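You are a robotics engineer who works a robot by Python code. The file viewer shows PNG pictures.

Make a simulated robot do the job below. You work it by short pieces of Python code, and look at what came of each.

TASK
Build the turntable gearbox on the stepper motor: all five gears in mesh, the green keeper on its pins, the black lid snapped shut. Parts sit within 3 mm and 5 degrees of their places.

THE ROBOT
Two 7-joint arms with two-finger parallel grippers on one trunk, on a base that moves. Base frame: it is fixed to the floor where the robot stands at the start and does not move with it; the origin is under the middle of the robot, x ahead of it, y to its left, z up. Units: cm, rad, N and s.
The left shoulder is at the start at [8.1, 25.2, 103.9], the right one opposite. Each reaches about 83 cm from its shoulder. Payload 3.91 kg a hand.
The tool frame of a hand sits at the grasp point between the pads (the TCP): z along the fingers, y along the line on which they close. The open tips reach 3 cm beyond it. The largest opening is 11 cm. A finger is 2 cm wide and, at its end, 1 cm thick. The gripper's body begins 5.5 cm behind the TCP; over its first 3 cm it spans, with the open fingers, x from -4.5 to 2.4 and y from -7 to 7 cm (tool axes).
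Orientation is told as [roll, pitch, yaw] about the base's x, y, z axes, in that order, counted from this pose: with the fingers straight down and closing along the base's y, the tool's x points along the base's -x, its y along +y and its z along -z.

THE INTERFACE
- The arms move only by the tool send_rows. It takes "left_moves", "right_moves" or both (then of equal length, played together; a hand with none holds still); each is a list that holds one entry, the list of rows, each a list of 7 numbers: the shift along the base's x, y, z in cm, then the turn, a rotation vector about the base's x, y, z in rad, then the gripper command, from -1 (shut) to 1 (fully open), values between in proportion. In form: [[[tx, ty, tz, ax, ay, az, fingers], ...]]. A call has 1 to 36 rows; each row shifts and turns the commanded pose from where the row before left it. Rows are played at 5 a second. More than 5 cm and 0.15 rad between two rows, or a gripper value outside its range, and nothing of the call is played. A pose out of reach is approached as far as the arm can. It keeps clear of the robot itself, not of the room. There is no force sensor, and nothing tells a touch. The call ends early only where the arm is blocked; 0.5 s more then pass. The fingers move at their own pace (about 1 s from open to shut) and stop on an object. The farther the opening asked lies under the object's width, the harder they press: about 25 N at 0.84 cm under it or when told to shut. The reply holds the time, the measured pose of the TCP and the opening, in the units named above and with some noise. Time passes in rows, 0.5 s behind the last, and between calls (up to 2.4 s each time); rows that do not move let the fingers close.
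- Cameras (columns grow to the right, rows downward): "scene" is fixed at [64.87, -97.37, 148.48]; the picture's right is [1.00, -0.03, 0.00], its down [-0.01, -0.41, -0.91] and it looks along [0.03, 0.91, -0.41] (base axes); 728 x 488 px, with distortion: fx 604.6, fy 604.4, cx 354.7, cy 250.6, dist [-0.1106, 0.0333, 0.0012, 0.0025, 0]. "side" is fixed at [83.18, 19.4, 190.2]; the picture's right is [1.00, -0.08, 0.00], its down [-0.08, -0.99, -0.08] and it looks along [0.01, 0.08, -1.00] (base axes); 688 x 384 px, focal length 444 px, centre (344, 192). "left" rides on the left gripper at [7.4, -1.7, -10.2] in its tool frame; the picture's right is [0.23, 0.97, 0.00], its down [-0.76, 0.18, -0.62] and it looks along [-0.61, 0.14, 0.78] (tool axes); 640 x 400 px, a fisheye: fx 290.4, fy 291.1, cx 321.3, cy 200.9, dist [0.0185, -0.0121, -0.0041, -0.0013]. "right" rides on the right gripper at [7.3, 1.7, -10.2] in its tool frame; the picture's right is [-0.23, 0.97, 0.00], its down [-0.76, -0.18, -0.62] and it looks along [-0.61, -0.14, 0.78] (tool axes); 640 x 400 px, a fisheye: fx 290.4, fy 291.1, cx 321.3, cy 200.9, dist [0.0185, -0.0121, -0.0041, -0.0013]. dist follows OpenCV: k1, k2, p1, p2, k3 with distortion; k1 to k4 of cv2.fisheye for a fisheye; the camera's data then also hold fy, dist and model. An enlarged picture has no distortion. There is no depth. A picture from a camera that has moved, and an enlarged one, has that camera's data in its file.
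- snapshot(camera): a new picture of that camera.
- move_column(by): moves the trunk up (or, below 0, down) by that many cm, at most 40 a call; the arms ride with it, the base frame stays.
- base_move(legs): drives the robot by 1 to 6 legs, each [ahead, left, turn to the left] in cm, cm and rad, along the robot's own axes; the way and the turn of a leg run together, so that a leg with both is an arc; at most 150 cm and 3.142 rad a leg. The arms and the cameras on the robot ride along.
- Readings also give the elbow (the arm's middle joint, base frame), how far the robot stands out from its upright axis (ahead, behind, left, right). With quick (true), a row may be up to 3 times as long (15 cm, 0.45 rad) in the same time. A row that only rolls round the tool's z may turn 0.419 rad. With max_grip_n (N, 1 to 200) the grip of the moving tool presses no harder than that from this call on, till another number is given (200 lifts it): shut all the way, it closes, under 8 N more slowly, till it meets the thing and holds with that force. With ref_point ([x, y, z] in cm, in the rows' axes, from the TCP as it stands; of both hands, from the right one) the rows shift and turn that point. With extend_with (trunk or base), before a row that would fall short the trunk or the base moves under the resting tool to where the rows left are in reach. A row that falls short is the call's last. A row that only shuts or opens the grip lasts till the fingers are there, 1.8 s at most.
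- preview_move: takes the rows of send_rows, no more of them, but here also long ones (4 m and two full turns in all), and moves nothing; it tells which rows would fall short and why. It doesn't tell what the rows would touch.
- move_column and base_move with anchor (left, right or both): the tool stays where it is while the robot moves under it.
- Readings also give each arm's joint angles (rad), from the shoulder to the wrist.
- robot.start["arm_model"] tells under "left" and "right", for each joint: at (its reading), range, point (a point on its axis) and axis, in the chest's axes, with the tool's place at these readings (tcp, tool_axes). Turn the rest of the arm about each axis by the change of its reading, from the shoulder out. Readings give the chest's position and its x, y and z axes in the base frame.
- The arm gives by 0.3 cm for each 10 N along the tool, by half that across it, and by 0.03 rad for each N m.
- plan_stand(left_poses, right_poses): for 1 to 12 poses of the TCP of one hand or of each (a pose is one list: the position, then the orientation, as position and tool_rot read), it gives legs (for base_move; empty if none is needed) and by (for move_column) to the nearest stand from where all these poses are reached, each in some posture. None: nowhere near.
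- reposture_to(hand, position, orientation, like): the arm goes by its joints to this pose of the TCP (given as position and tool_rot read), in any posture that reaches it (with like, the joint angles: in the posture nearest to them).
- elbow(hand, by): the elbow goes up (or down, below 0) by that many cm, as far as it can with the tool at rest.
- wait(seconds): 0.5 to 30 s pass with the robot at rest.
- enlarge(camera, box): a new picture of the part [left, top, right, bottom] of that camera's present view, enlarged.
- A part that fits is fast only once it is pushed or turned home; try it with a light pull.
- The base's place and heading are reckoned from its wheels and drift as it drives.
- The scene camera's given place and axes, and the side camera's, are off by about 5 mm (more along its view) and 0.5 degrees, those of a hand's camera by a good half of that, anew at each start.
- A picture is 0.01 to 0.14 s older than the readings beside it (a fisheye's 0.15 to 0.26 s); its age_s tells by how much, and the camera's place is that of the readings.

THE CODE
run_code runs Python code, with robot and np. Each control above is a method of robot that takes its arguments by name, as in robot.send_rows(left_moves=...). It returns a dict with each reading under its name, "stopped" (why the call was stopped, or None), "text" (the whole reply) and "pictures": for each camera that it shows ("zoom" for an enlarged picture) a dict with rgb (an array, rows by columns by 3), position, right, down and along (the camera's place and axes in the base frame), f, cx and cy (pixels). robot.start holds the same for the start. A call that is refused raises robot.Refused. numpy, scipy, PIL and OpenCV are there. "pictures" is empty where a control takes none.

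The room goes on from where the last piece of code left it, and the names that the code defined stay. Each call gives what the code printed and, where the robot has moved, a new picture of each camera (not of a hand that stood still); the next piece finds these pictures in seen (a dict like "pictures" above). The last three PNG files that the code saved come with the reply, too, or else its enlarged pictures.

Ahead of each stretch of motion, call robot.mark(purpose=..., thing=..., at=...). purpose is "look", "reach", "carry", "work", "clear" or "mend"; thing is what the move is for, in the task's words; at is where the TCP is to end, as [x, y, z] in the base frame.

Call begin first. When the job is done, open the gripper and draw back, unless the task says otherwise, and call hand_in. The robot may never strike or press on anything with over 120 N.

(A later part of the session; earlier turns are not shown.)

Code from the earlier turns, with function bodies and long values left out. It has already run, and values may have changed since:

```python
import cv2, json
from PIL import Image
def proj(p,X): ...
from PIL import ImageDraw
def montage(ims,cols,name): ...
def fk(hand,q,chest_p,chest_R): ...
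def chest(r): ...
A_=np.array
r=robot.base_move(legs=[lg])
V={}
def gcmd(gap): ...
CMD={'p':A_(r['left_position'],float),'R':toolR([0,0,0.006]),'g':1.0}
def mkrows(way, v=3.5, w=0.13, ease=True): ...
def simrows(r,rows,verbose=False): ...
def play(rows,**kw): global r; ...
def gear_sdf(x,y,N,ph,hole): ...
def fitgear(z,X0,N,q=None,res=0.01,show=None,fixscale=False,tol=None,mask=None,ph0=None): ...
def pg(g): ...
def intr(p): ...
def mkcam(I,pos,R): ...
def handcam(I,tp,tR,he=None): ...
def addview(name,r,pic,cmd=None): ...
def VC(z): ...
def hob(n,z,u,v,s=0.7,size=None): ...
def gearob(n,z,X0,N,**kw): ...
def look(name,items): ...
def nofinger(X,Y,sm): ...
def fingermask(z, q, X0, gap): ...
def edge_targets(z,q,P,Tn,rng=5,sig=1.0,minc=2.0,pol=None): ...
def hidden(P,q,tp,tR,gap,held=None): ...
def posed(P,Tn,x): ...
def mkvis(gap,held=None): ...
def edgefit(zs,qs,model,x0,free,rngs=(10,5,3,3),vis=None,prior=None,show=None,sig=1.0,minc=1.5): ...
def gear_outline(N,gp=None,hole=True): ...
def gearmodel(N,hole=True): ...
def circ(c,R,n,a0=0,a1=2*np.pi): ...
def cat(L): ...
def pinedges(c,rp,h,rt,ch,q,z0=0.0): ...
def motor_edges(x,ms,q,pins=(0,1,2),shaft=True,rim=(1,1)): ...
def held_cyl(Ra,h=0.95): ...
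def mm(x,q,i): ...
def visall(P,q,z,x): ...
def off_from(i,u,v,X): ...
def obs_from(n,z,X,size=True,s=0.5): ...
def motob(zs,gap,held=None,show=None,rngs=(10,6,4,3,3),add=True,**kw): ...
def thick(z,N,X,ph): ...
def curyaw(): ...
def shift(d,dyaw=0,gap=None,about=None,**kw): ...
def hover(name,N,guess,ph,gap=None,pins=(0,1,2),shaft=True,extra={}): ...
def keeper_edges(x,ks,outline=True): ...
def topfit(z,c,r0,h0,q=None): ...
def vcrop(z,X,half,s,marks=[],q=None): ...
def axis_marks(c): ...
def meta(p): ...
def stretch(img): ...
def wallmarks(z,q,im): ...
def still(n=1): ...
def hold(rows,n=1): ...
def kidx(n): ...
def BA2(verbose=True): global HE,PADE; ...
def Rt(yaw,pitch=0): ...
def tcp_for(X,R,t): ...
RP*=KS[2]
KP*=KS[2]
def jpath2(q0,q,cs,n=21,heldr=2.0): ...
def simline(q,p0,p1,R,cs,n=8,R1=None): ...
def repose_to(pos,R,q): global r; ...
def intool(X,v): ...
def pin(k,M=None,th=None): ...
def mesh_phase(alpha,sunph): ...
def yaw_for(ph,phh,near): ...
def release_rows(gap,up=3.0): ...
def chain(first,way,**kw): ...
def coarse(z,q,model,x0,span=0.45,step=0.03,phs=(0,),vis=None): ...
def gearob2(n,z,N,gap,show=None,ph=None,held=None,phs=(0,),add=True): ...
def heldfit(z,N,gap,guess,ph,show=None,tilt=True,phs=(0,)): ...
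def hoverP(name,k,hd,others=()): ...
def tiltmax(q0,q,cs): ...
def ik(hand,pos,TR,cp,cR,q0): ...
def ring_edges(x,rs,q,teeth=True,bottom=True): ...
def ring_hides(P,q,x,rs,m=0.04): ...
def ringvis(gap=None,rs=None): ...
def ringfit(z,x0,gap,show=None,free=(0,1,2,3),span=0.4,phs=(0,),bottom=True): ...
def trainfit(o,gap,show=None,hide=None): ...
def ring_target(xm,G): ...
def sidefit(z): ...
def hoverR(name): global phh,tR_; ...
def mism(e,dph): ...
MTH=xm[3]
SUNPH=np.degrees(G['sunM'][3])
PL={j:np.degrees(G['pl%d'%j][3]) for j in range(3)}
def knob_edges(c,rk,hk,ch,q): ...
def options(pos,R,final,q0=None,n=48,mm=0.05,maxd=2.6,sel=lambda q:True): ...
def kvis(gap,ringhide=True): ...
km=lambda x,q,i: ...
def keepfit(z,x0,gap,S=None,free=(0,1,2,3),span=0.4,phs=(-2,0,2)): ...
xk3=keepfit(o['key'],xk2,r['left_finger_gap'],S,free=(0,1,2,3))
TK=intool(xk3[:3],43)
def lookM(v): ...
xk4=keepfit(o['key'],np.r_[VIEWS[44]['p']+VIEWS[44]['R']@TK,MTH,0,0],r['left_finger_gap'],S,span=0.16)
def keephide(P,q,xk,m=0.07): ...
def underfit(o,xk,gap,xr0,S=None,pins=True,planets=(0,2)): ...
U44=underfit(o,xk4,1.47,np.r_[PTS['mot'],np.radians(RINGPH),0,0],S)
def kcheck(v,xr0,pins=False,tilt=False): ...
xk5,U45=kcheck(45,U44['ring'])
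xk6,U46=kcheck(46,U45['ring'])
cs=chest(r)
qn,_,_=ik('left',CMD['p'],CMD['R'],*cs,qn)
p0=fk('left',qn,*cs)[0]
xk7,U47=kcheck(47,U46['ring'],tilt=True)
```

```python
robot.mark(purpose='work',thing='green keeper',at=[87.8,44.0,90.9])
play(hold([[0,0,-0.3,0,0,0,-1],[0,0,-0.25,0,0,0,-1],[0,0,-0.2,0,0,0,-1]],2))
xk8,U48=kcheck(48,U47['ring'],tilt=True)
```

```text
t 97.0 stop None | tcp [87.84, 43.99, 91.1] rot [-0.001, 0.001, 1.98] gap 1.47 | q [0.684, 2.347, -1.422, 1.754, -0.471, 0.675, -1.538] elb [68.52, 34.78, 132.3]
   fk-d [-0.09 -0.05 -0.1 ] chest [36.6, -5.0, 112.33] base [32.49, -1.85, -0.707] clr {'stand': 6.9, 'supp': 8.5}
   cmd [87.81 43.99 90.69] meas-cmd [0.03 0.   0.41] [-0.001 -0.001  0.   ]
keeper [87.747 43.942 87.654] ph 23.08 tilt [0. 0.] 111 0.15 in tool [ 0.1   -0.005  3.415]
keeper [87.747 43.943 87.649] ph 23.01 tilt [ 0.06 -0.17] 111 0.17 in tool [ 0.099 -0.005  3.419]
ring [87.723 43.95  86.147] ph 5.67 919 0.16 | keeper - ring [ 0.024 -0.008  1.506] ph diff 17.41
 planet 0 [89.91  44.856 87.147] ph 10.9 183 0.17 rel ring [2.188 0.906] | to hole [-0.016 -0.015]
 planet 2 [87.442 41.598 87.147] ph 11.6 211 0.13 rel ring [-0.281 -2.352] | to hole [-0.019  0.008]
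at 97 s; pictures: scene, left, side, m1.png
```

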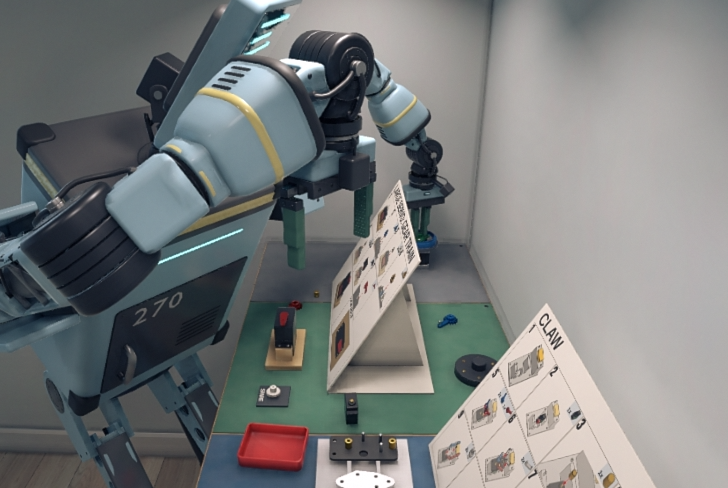

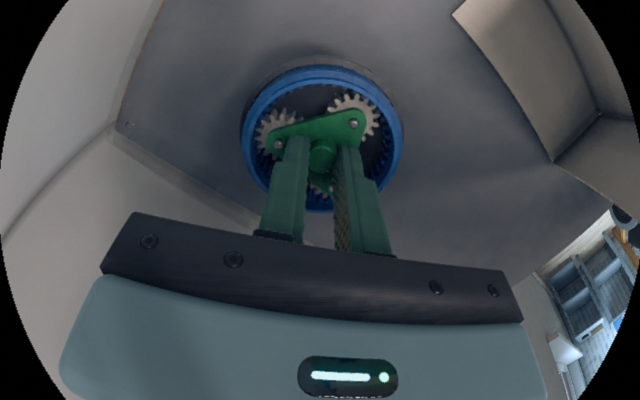

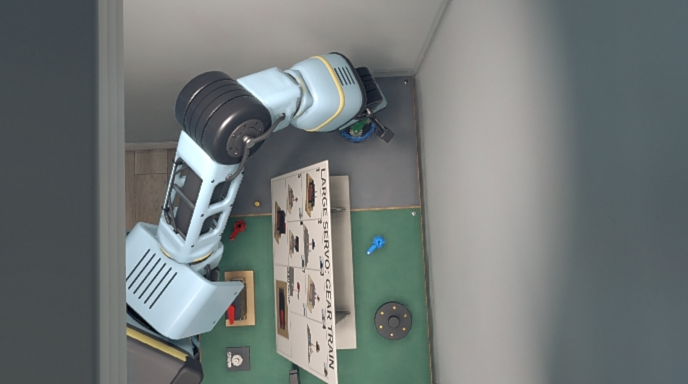

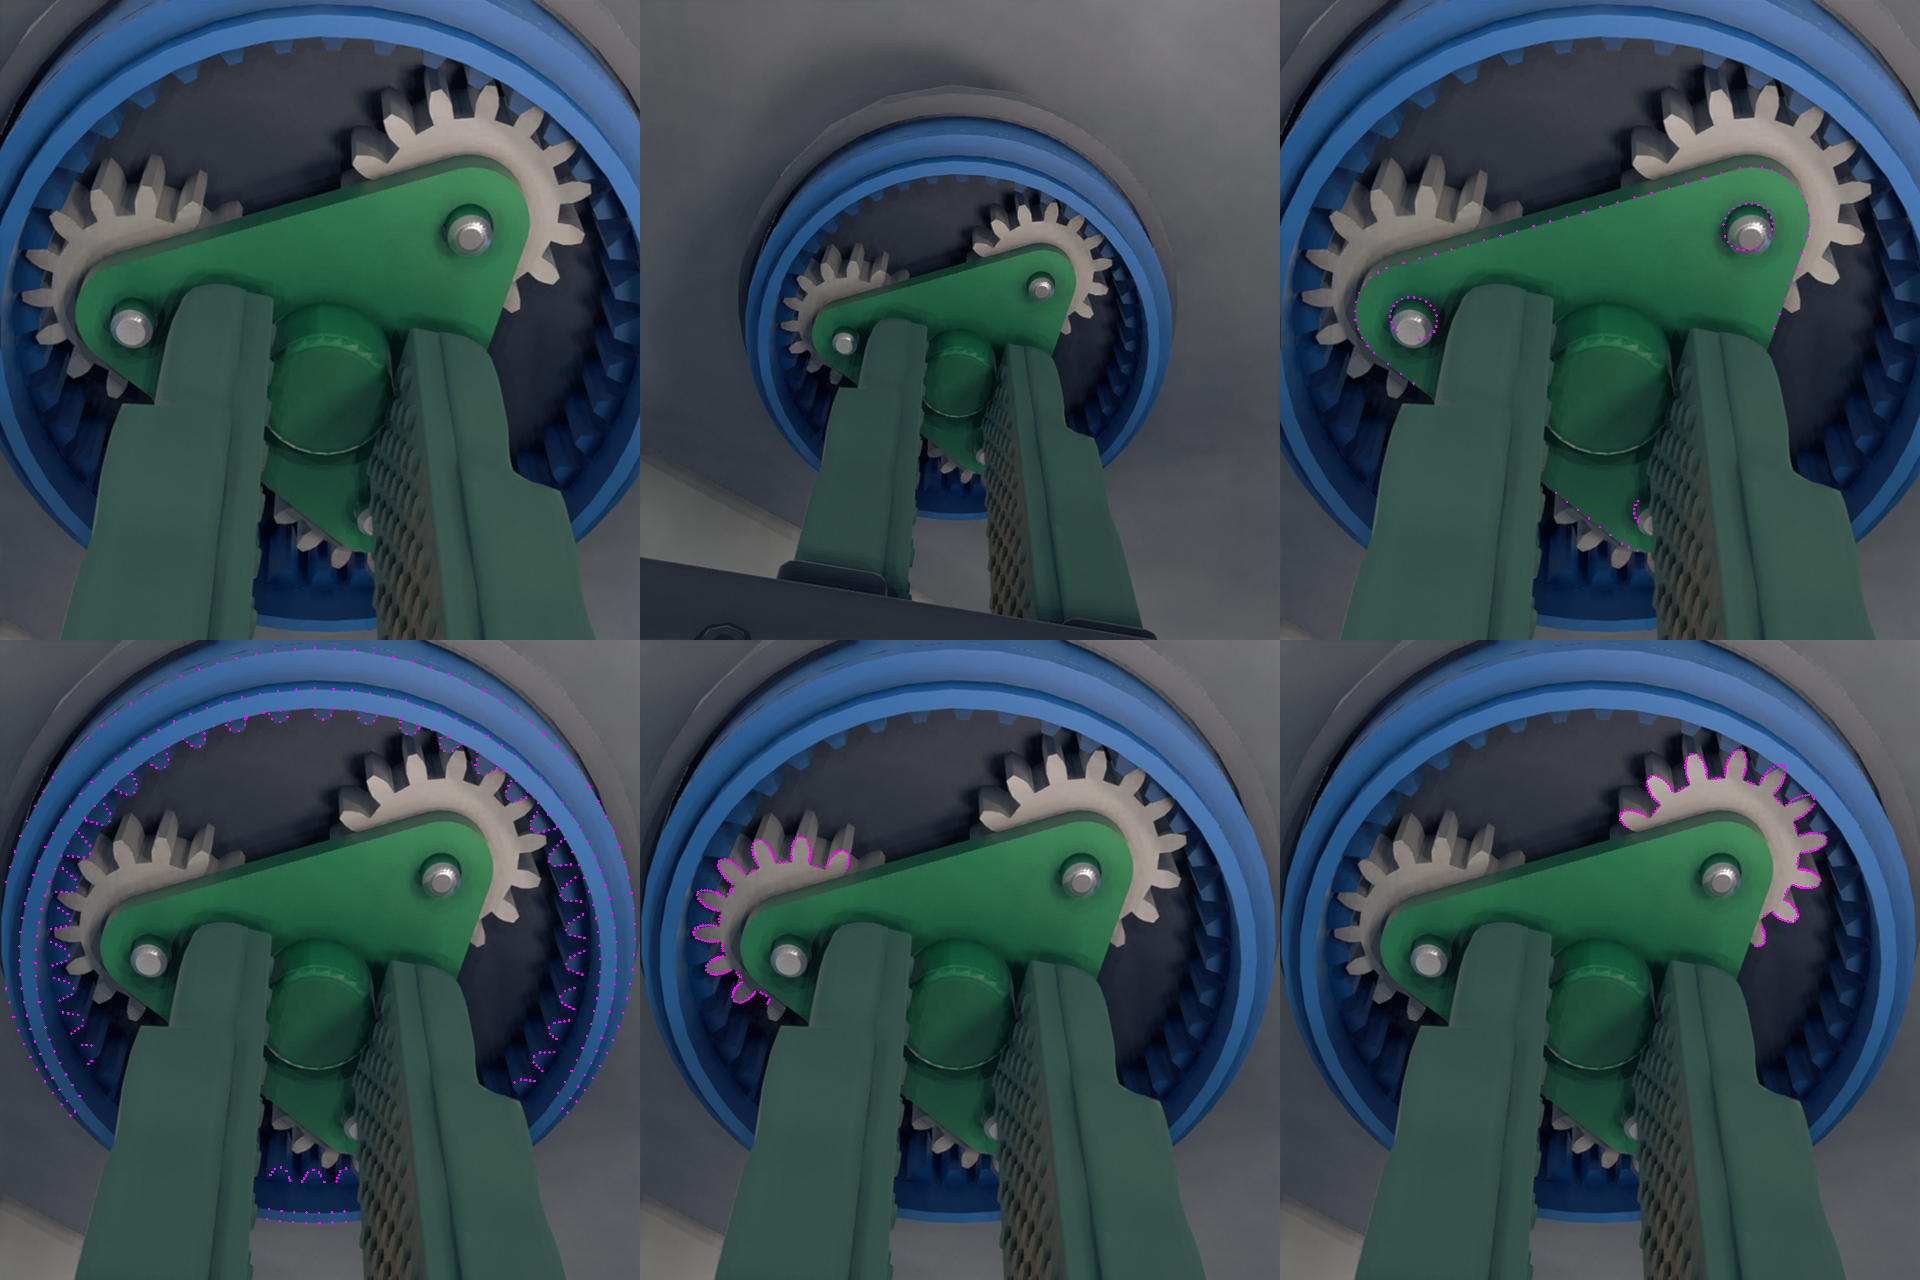

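```python
S=[]
for v,xk_ in ((44,xk4),(45,xk5),(47,xk7),(48,xk8)):
    z=V['key',v];q=VC(z)
    # side wall facing the camera, between holes 0 and 2
    a=xk_[3]-np.pi/3;n=A_([np.cos(a),np.sin(a),0]);t=A_([-n[1],n[0],0])
    ss=np.linspace(-2.0,2.0,200);hh=np.linspace(0.15,-0.8,96)
    P=xk_[:3]+n*(RP/2+KP[1])+ss[None,:,None]*t+hh[:,None,None]*A_([0,0,1])
    uv=proj(q,P.reshape(-1,3)).reshape(96,200,2).astype(np.float32)
    im=cv2.remap(z['rgb'].astype(np.uint8),uv[...,0],uv[...,1],cv2.INTER_CUBIC)
    g=(im[...,1].astype(float)-im[...,0]);
    for sl in (slice(0,40),slice(160,200)):
        pr=g[:,sl].mean(1);d=np.gradient(pr);k=30+np.argmin(d[30:]);k0=np.argmin(d[:30]);print(v,'top %.3f bottom %.3f'%(hh[k0],hh[k]))
    S.append(Image.fromarray(np.clip(im*1.5,0,255).astype(np.uint8)).resize((800,384),Image.BICUBIC))
montage(S,2,'m1.png')
```

```text
44 top 0.000 bottom -0.400
44 top 0.000 bottom -0.410
45 top 0.000 bottom -0.400
45 top 0.000 bottom -0.400
47 top 0.000 bottom -0.400
47 top 0.000 bottom -0.390
48 top 0.000 bottom -0.400
48 top 0.000 bottom -0.400
at 97 s; pictures: m1.png
```

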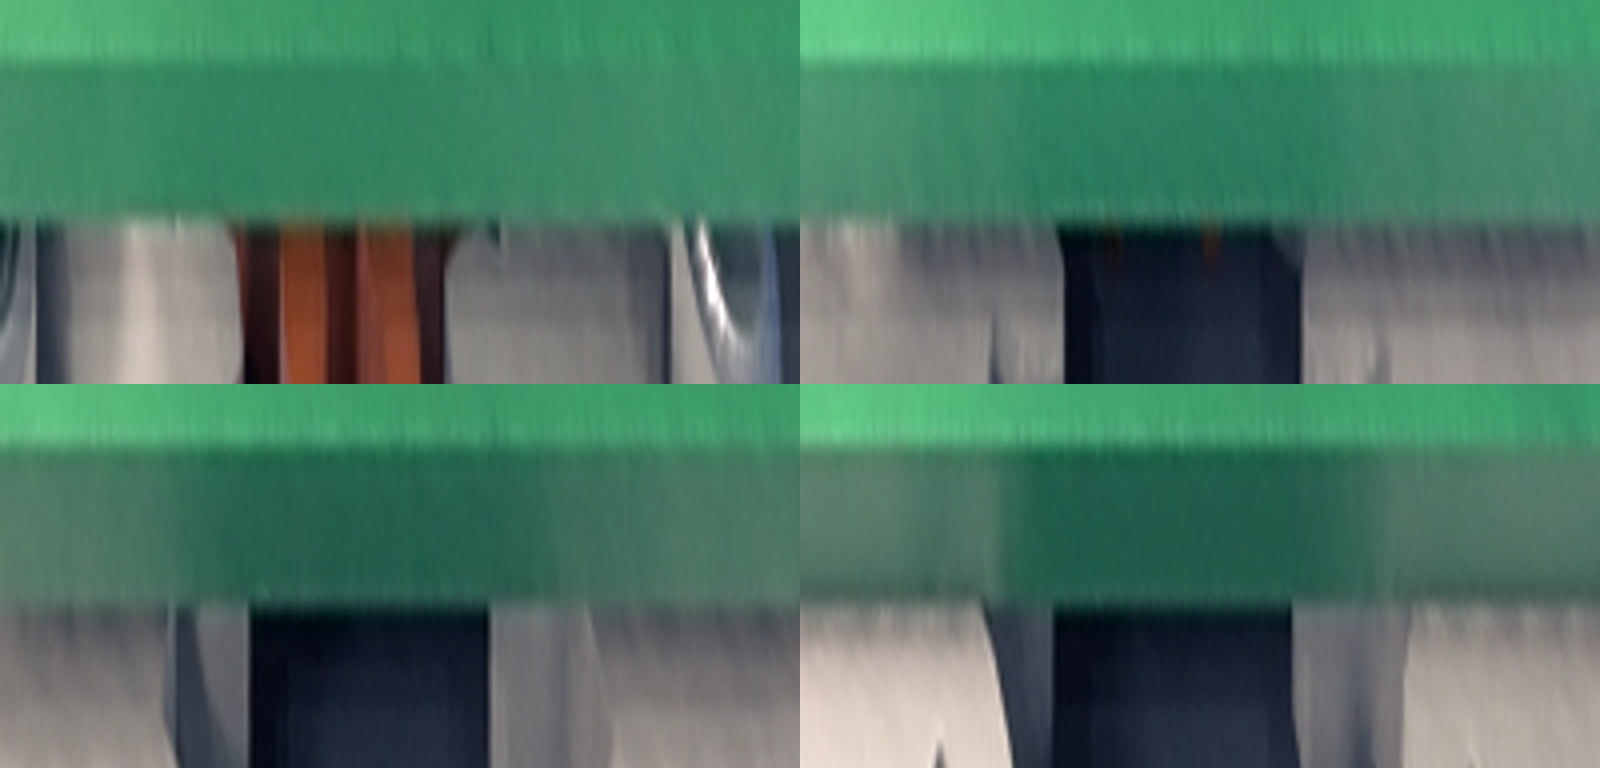

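```python
play(hold([[0,0,-0.22,0,0,0,-1],[0,0,-0.2,0,0,0,-1]],2))
xk9,U49=kcheck(49,U48['ring'],tilt=True)
```

```text
t 98.1 stop None | tcp [87.85, 44.08, 90.77] rot [-0.005, 0.001, 1.983] gap 1.48 | q [0.686, 2.342, -1.426, 1.754, -0.473, 0.663, -1.536] elb [68.54, 35.15, 132.23]
   fk-d [-0.02 -0.18 -0.04] chest [36.61, -5.14, 112.28] base [32.49, -1.85, -0.707] clr {'stand': 6.7, 'supp': 8.4}
   cmd [87.81 43.99 90.27] meas-cmd [0.04 0.09 0.5 ] [ 0.001 -0.005  0.003]
keeper [87.798 43.943 87.586] ph 23.09 tilt [0. 0.] 109 0.18 in tool [ 0.129 -0.001  3.169]
keeper [87.797 43.945 87.579] ph 23.00 tilt [ 0.1  -0.19] 108 0.17 in tool [ 0.127 -0.001  3.176]
ring [87.774 43.947 86.09 ] ph 5.73 910 0.16 | keeper - ring [ 0.024 -0.004  1.496] ph diff 17.37
 planet 0 [89.959 44.856 87.09 ] ph 11.0 180 0.15 rel ring [2.185 0.909] | to hole [-0.019 -0.016]
 planet 2 [87.495 41.595 87.09 ] ph 11.7 211 0.14 rel ring [-0.279 -2.352] | to hole [-0.018  0.004]
at 98 s; pictures: scene, side, m1.png
```

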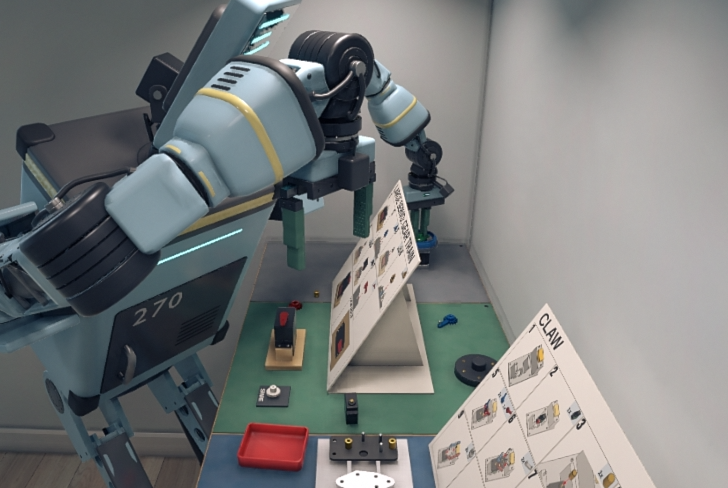

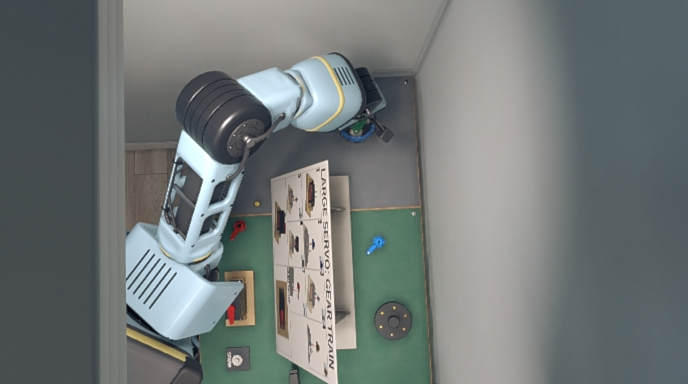

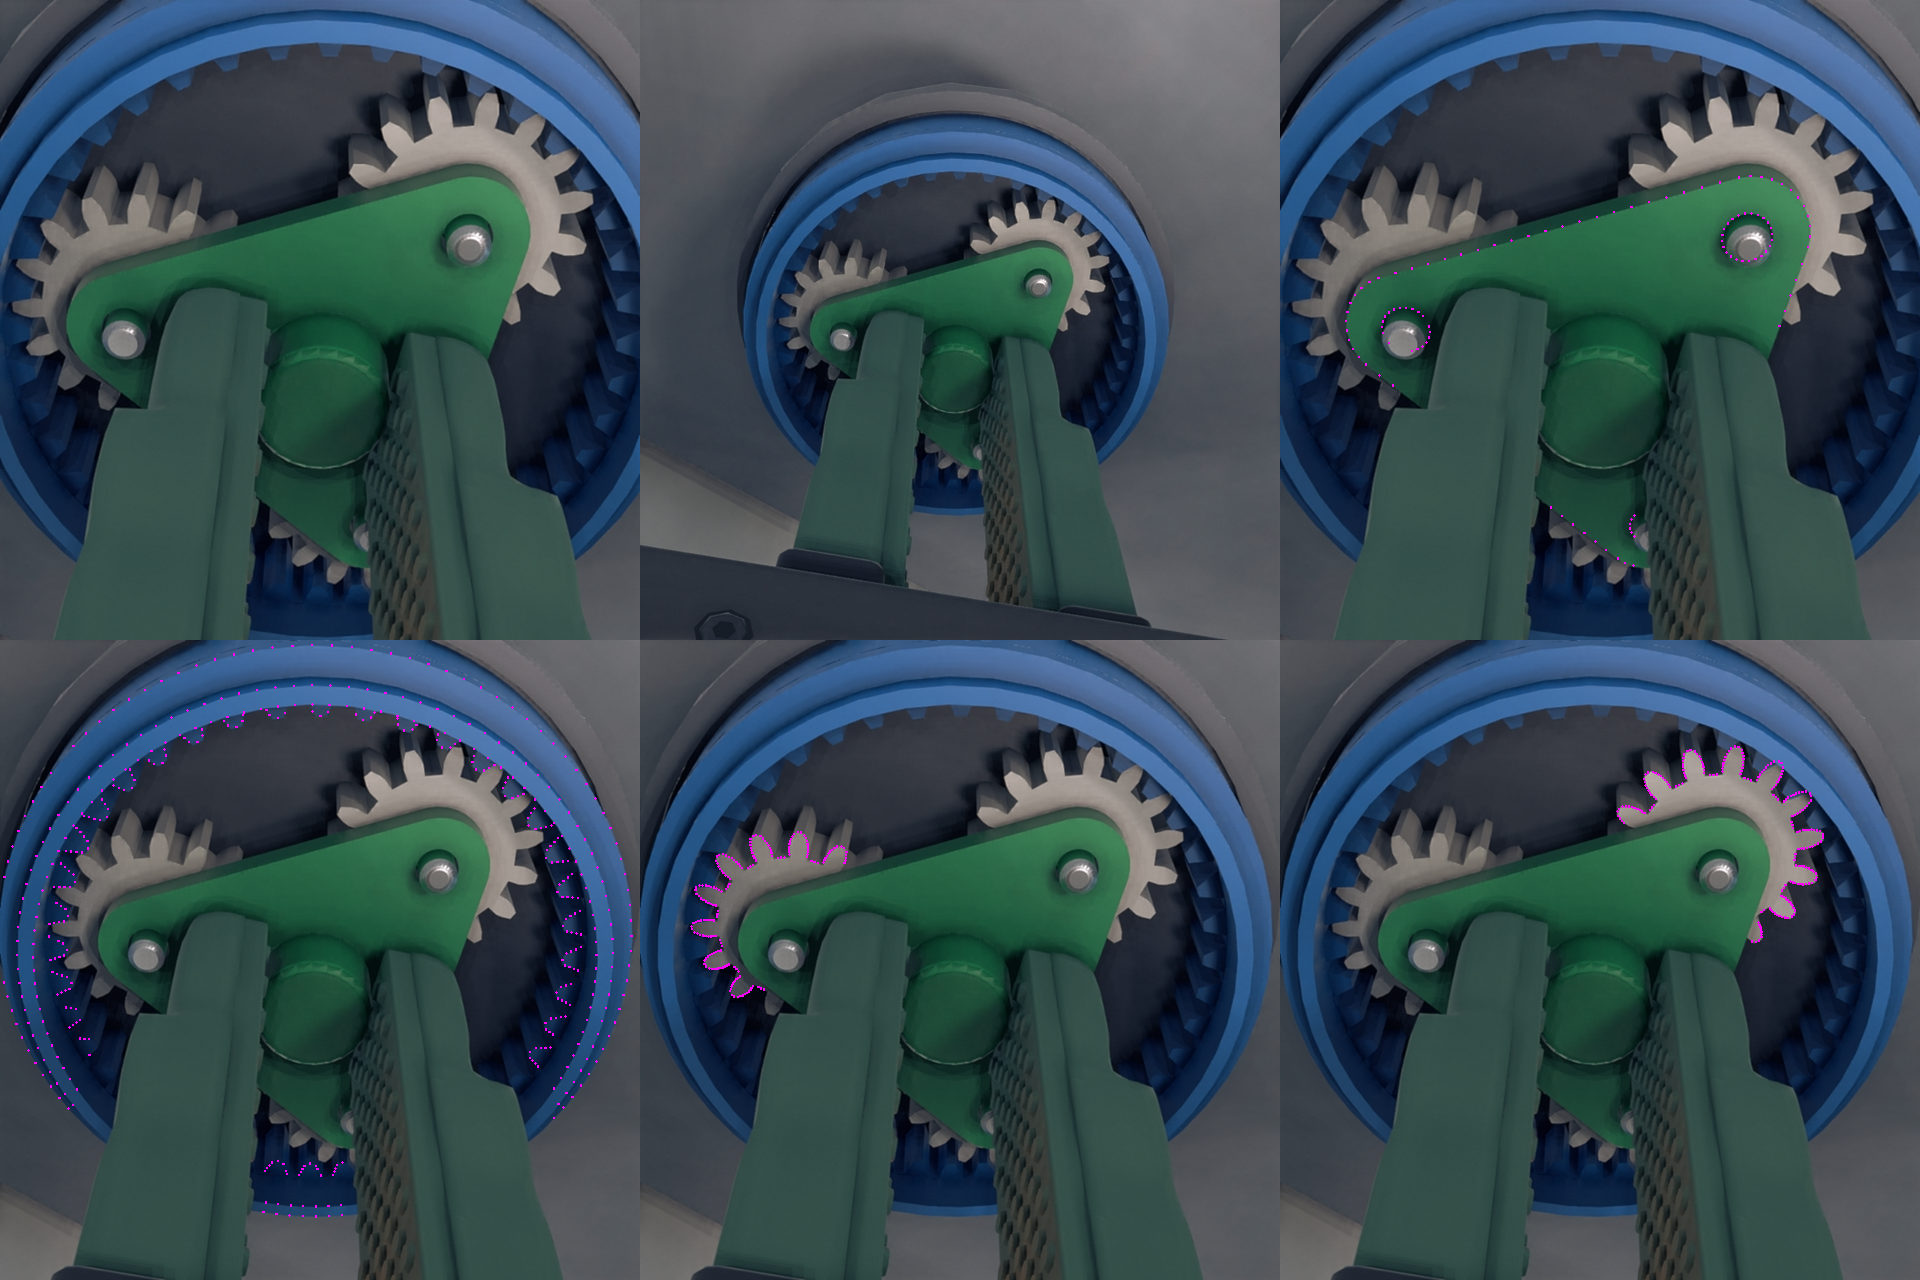

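```python
TK=intool(xk9[:3],49)
play(hold([[0,0,0.45,0,0,0,-1],[0,0,0.35,0,0,0,-1]],2))
xk10,U50=kcheck(50,U49['ring'],tilt=True)
```

```text
t 99.0 stop None | tcp [87.7, 44.03, 91.11] rot [-0.003, 0.001, 1.981] gap 1.48 | q [0.688, 2.353, -1.424, 1.758, -0.473, 0.672, -1.536] elb [68.46, 34.87, 132.01]
   fk-d [ 0.05 -0.01  0.07] chest [36.64, -4.97, 112.34] base [32.48, -1.85, -0.707] clr {'stand': 7.0, 'supp': 8.5}
   cmd [87.81 43.99 91.07] meas-cmd [-0.11  0.04  0.04] [ 0.    -0.003  0.001]
keeper [87.762 43.94  87.999] ph 23.07 tilt [0. 0.] 113 0.14 in tool [ 0.132 -0.007  3.164]
keeper [87.761 43.94  87.999] ph 23.09 tilt [-0.    0.06] 112 0.13 in tool [ 0.131 -0.006  3.164]
ring [87.731 43.915 86.235] ph 5.68 923 0.17 | keeper - ring [0.031 0.025 1.763] ph diff 17.39
 planet 0 [89.917 44.821 87.235] ph 10.9 173 0.17 rel ring [2.186 0.906] | to hole [-0.024 -0.047]
 planet 2 [87.45  41.563 87.235] ph 11.6 211 0.14 rel ring [-0.281 -2.352] | to hole [-0.026 -0.025]
at 99 s; pictures: scene, left, side, m1.png
```

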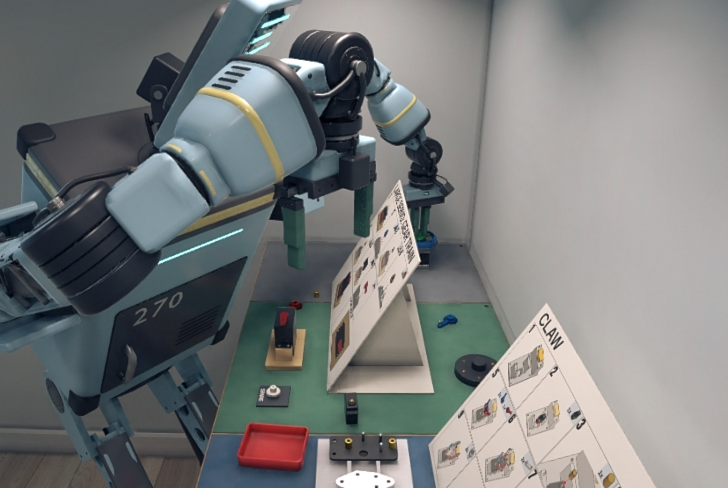

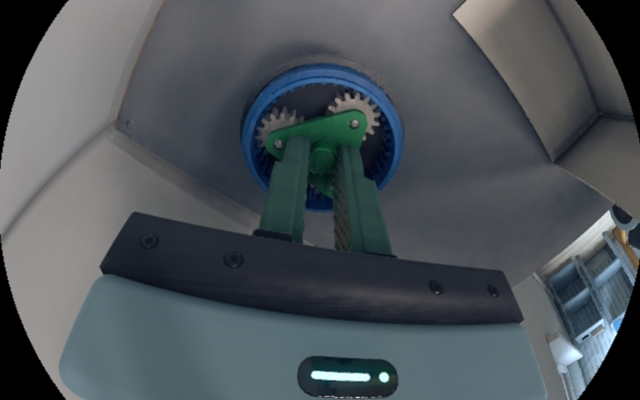

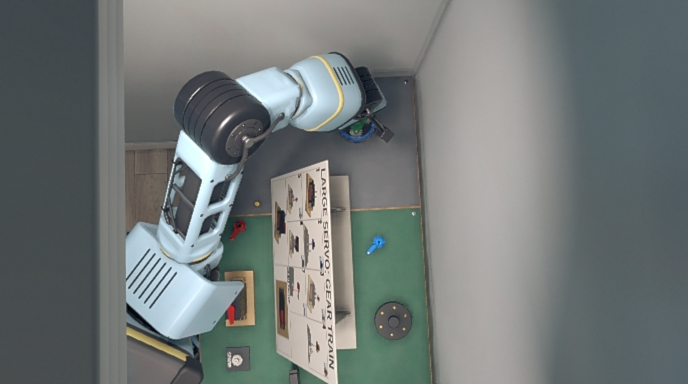

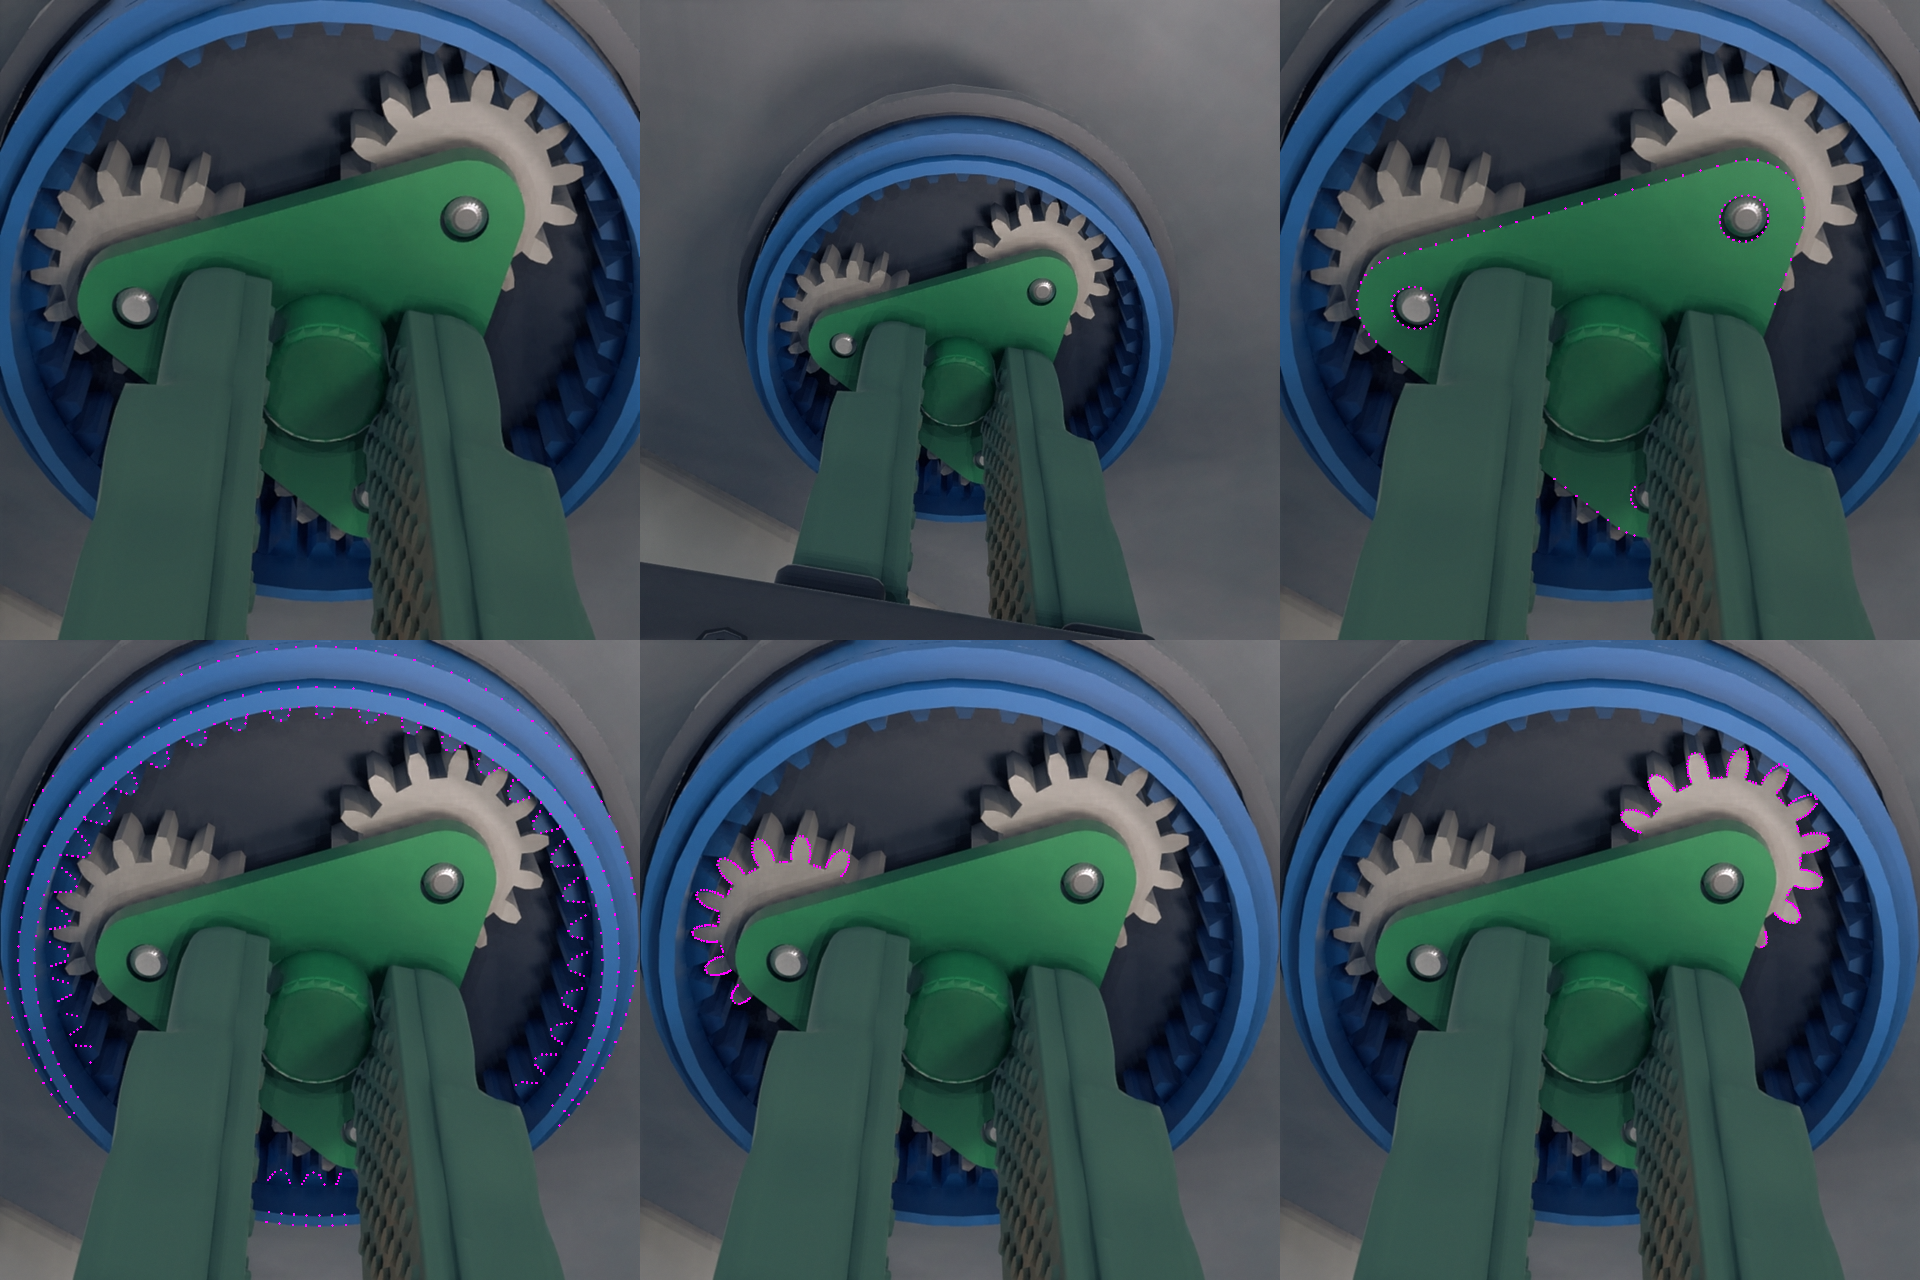

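```python
print([k for k in V if k[0] in('pins','mot','sunM') or str(k[0]).startswith('pin')])
```

```text
[('mot', 0), ('mot', 1), ('mot', 4), ('pins', 4), ('mot', 5), ('pins', 5), ('mot', 6), ('pins', 6), ('mot', 7), ('pins', 7), ('mot', 8), ('pins', 8), ('mot', 9), ('pins', 9), ('mot', 10), ('pins', 10), ('sunM', 10), ('mot', 13), ('pins', 13), ('sunM', 13), ('mot', 14), ('pins', 14), ('sunM', 14), ('mot', 15), ('pins', 15), ('sunM', 15), ('mot', 16), ('pins', 16), ('sunM', 16), ('mot', 19), ('pins', 19), ('sunM', 19), ('mot', 20), ('pins', 20), ('sunM', 20), ('mot', 21), ('pins', 21), ('sunM', 21), ('mot', 22), ('pins', 22), ('sunM', 22), ('mot', 26), ('pins', 26), ('sunM', 26), ('mot', 27), ('pins', 27), ('sunM', 27), ('mot', 28), ('pins', 28), ('sunM', 28), ('mot', 29), ('pins', 29), ('sunM', 29), ('mot', 30), ('pins', 30), ('sunM', 30), ('mot', 33), ('pins', 33), ('sunM', 33), ('mot', 34), ('pins', 34), ('sunM', 34), ('mot', 35), ('pins', 35), ('sunM', 35), ('mot', 36), ('pins', 36), ('sunM', 36), ('mot', 37), ('pins', 37), ('sunM', 37), ('mot', 38), ('pins', 38), ('sunM', 38), ('mot', 39), ('pins', 39), ('sunM', 39), ('mot', 40), ('mot', 44), ('pins', 44), ('mot', 45), ('pins', 45), ('mot', 46), ('pins', 46), ('mot', 47), ('pins', 47), ('mot', 48), ('pins', 48), ('mot', 49), ('pins', 49), ('mot', 50), ('pins', 50)]
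at 99 s; pictures: none, as the robot has not moved
```

```python
def crop(z,X,w,size=640,gain=1.3):
    q=VC(z);u,v=proj(q,X)[0];d=np.linalg.norm(X-q['position']);h=w/2/d*q['f']
    M=A_([[2*h/size,0,u-h],[0,2*h/size,v-h]],np.float32)
    im=cv2.warpAffine(z['rgb'].astype(np.uint8),M,(size,size),flags=cv2.INTER_CUBIC|cv2.WARP_INVERSE_MAP)
    return Image.fromarray(np.clip(im*gain,0,255).astype(np.uint8))
ims=[Image.fromarray(V[k]['rgb'].astype(np.uint8)) for k in [('pins',4),('pins',5),('pins',10),('sunM',10),('sunM',13),('sunM',30)]]
montage(ims,3,'m1.png')
```

```text
at 99 s; pictures: m1.png
```

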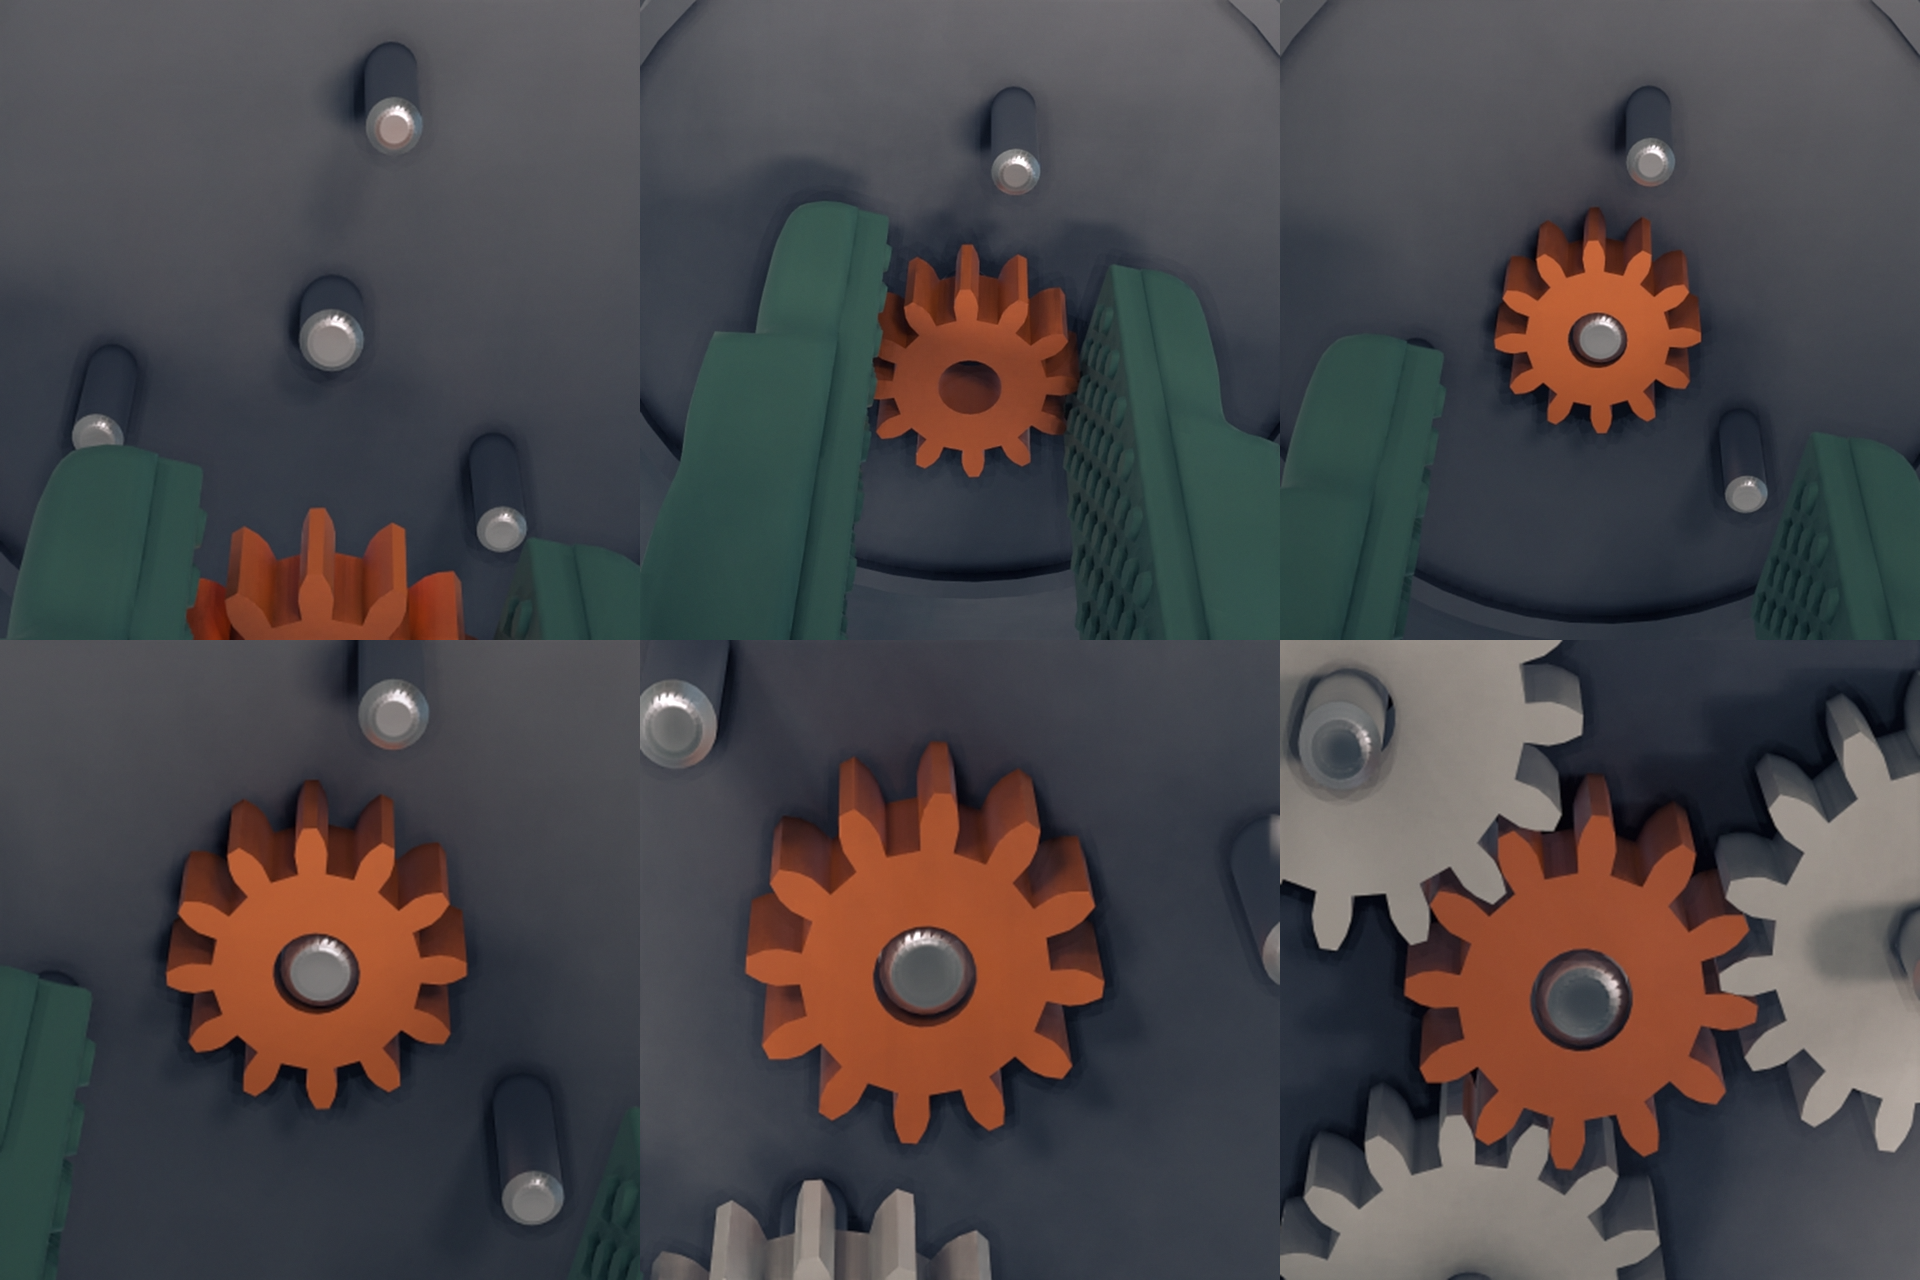

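```python
ims=[]
for v,xk_,j in ((44,xk4,2),(45,xk5,2),(43,xk3,2),(40,None,0),(40,None,1),(40,None,2)):
    z=V['key',v];q=VC(z)
    if xk_ is None: xk_=np.r_[76.018,42.573,80.515,np.radians(-62.296),0,0]
    if v==43: j=int(np.argmax([intool(pin(k,xk_[:3],xk_[3]),43)[0] for k in range(3)]))
    c=pin(j,xk_[:3],xk_[3]);w=1.3;size=640
    im=crop(z,c,w,size,gain=1.6 if v!=43 else 3)
    u,v_=proj(q,c)[0];h=w/2/np.linalg.norm(c-q['position'])*q['f'];d=ImageDraw.Draw(im)
    for dep,col in ((0,(255,0,255)),(0.4,(255,255,0)),(0.5,(255,0,0))):
        uv=(proj(q,circ(c-[0,0,dep],0.281,40)[0])-[u-h,v_-h])*size/(2*h)
        for a,b in uv: d.ellipse([a-1.5,b-1.5,a+1.5,b+1.5],fill=col)
    ims.append(im)
montage(ims,3,'m1.png')
```

```text
at 99 s; pictures: m1.png
```

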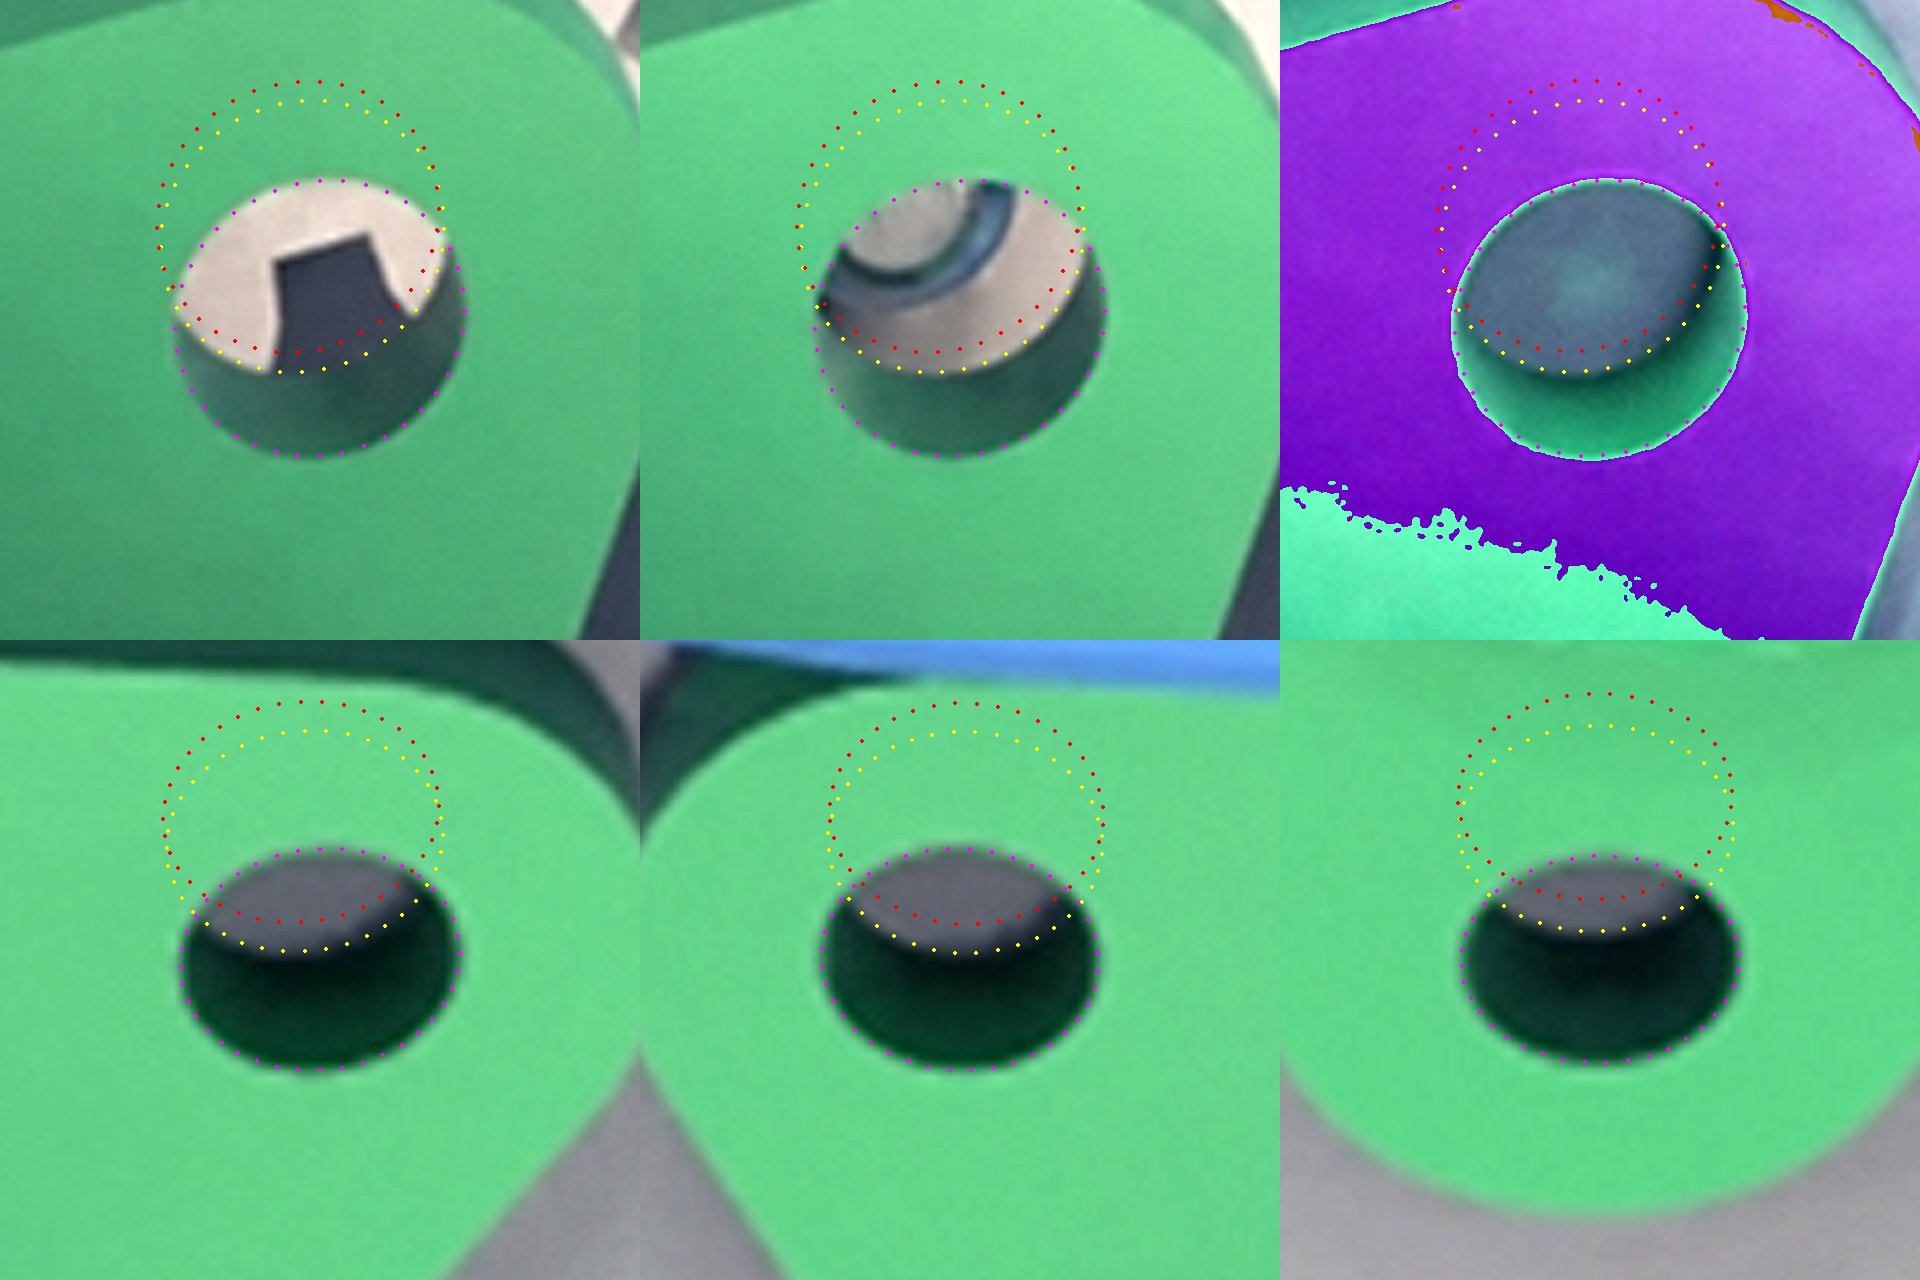

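```python
g15=gearmodel(15,hole=False);g12=gearmodel(12)
z=V['mot',40];q=VC(z);vs=mkvis(10.2)
xr40=ringfit(z,np.r_[87.623,43.967,86.32,np.radians(5.78),0,0],10.2,bottom=False,span=0.04)
res={}
for j in range(3):
    c=pin(j,xr40[:3],MTH)+[0,0,1];x0=coarse(z,q,g15,np.r_[c,np.radians(PL[j]),0,0],span=0.12,phs=np.arange(-4,4.1,2),vis=vs)
    xs,inf=edgefit([z],[q],g15,x0,[0,1,3],vis=vs,rngs=(4,3,3))
    xf,inf2=edgefit([z],[q],g15,xs,[0,1,2,3],vis=vs,rngs=(3,3))
    print(j,'rel ring',xs[:3]-xr40[:3],'ph %.1f'%np.degrees(xs[3]),inf['med'],'| z free',xf[:3]-xr40[:3]);res[j]=(q['position']-xr40[:3],xs[:3]-xr40[:3])
x0=coarse(z,q,g12,np.r_[xr40[:3]+[0,0,1],np.radians(SUNPH),0,0],span=0.12,phs=np.arange(-4,4.1,2),vis=vs)
xs,inf=edgefit([z],[q],g12,x0,[0,1,3],vis=vs,rngs=(4,3,3));print('sun',xs[:3]-xr40[:3])
def tri(c1,p1,c2,p2):
    A=np.zeros((3,3));b=np.zeros(3)
    for c,p in((c1,p1),(c2,p2)):
        d=(p-c)/np.linalg.norm(p-c);M=np.eye(3)-np.outer(d,d);A+=M;b+=M@c
    return np.linalg.solve(A,b)
for v,U in((44,U44),(49,U49)):
    q2=VC(V['pins',v])
    for j in(0,2): print(v,j,'triangulated rel ring',tri(*res[j],q2['position']-U['ring'][:3],U['pl',j][:3]-U['ring'][:3]))
```

```text
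ring [87.623 43.967 86.32 ] ph 5.78 tilt [0. 0.] in tool [-0.104 -0.181  8.088] 681 0.13
0 rel ring [2.185 0.906 1.   ] ph 11.0 0.1 | z free [2.179 0.907 0.983]
1 rel ring [-1.851  1.402  1.   ] ph 10.0 0.12 | z free [-1.837  1.4    1.025]
2 rel ring [-0.277 -2.358  1.   ] ph 11.7 0.13 | z free [-0.266 -2.355  1.023]
sun [0.039 0.003 1.   ]
44 0 triangulated rel ring [2.186 0.905 0.996]
44 2 triangulated rel ring [-0.278 -2.356  1.005]
49 0 triangulated rel ring [2.186 0.906 1.005]
49 2 triangulated rel ring [-0.273 -2.356  1.011]
at 99 s; pictures: none, as the robot has not moved
```

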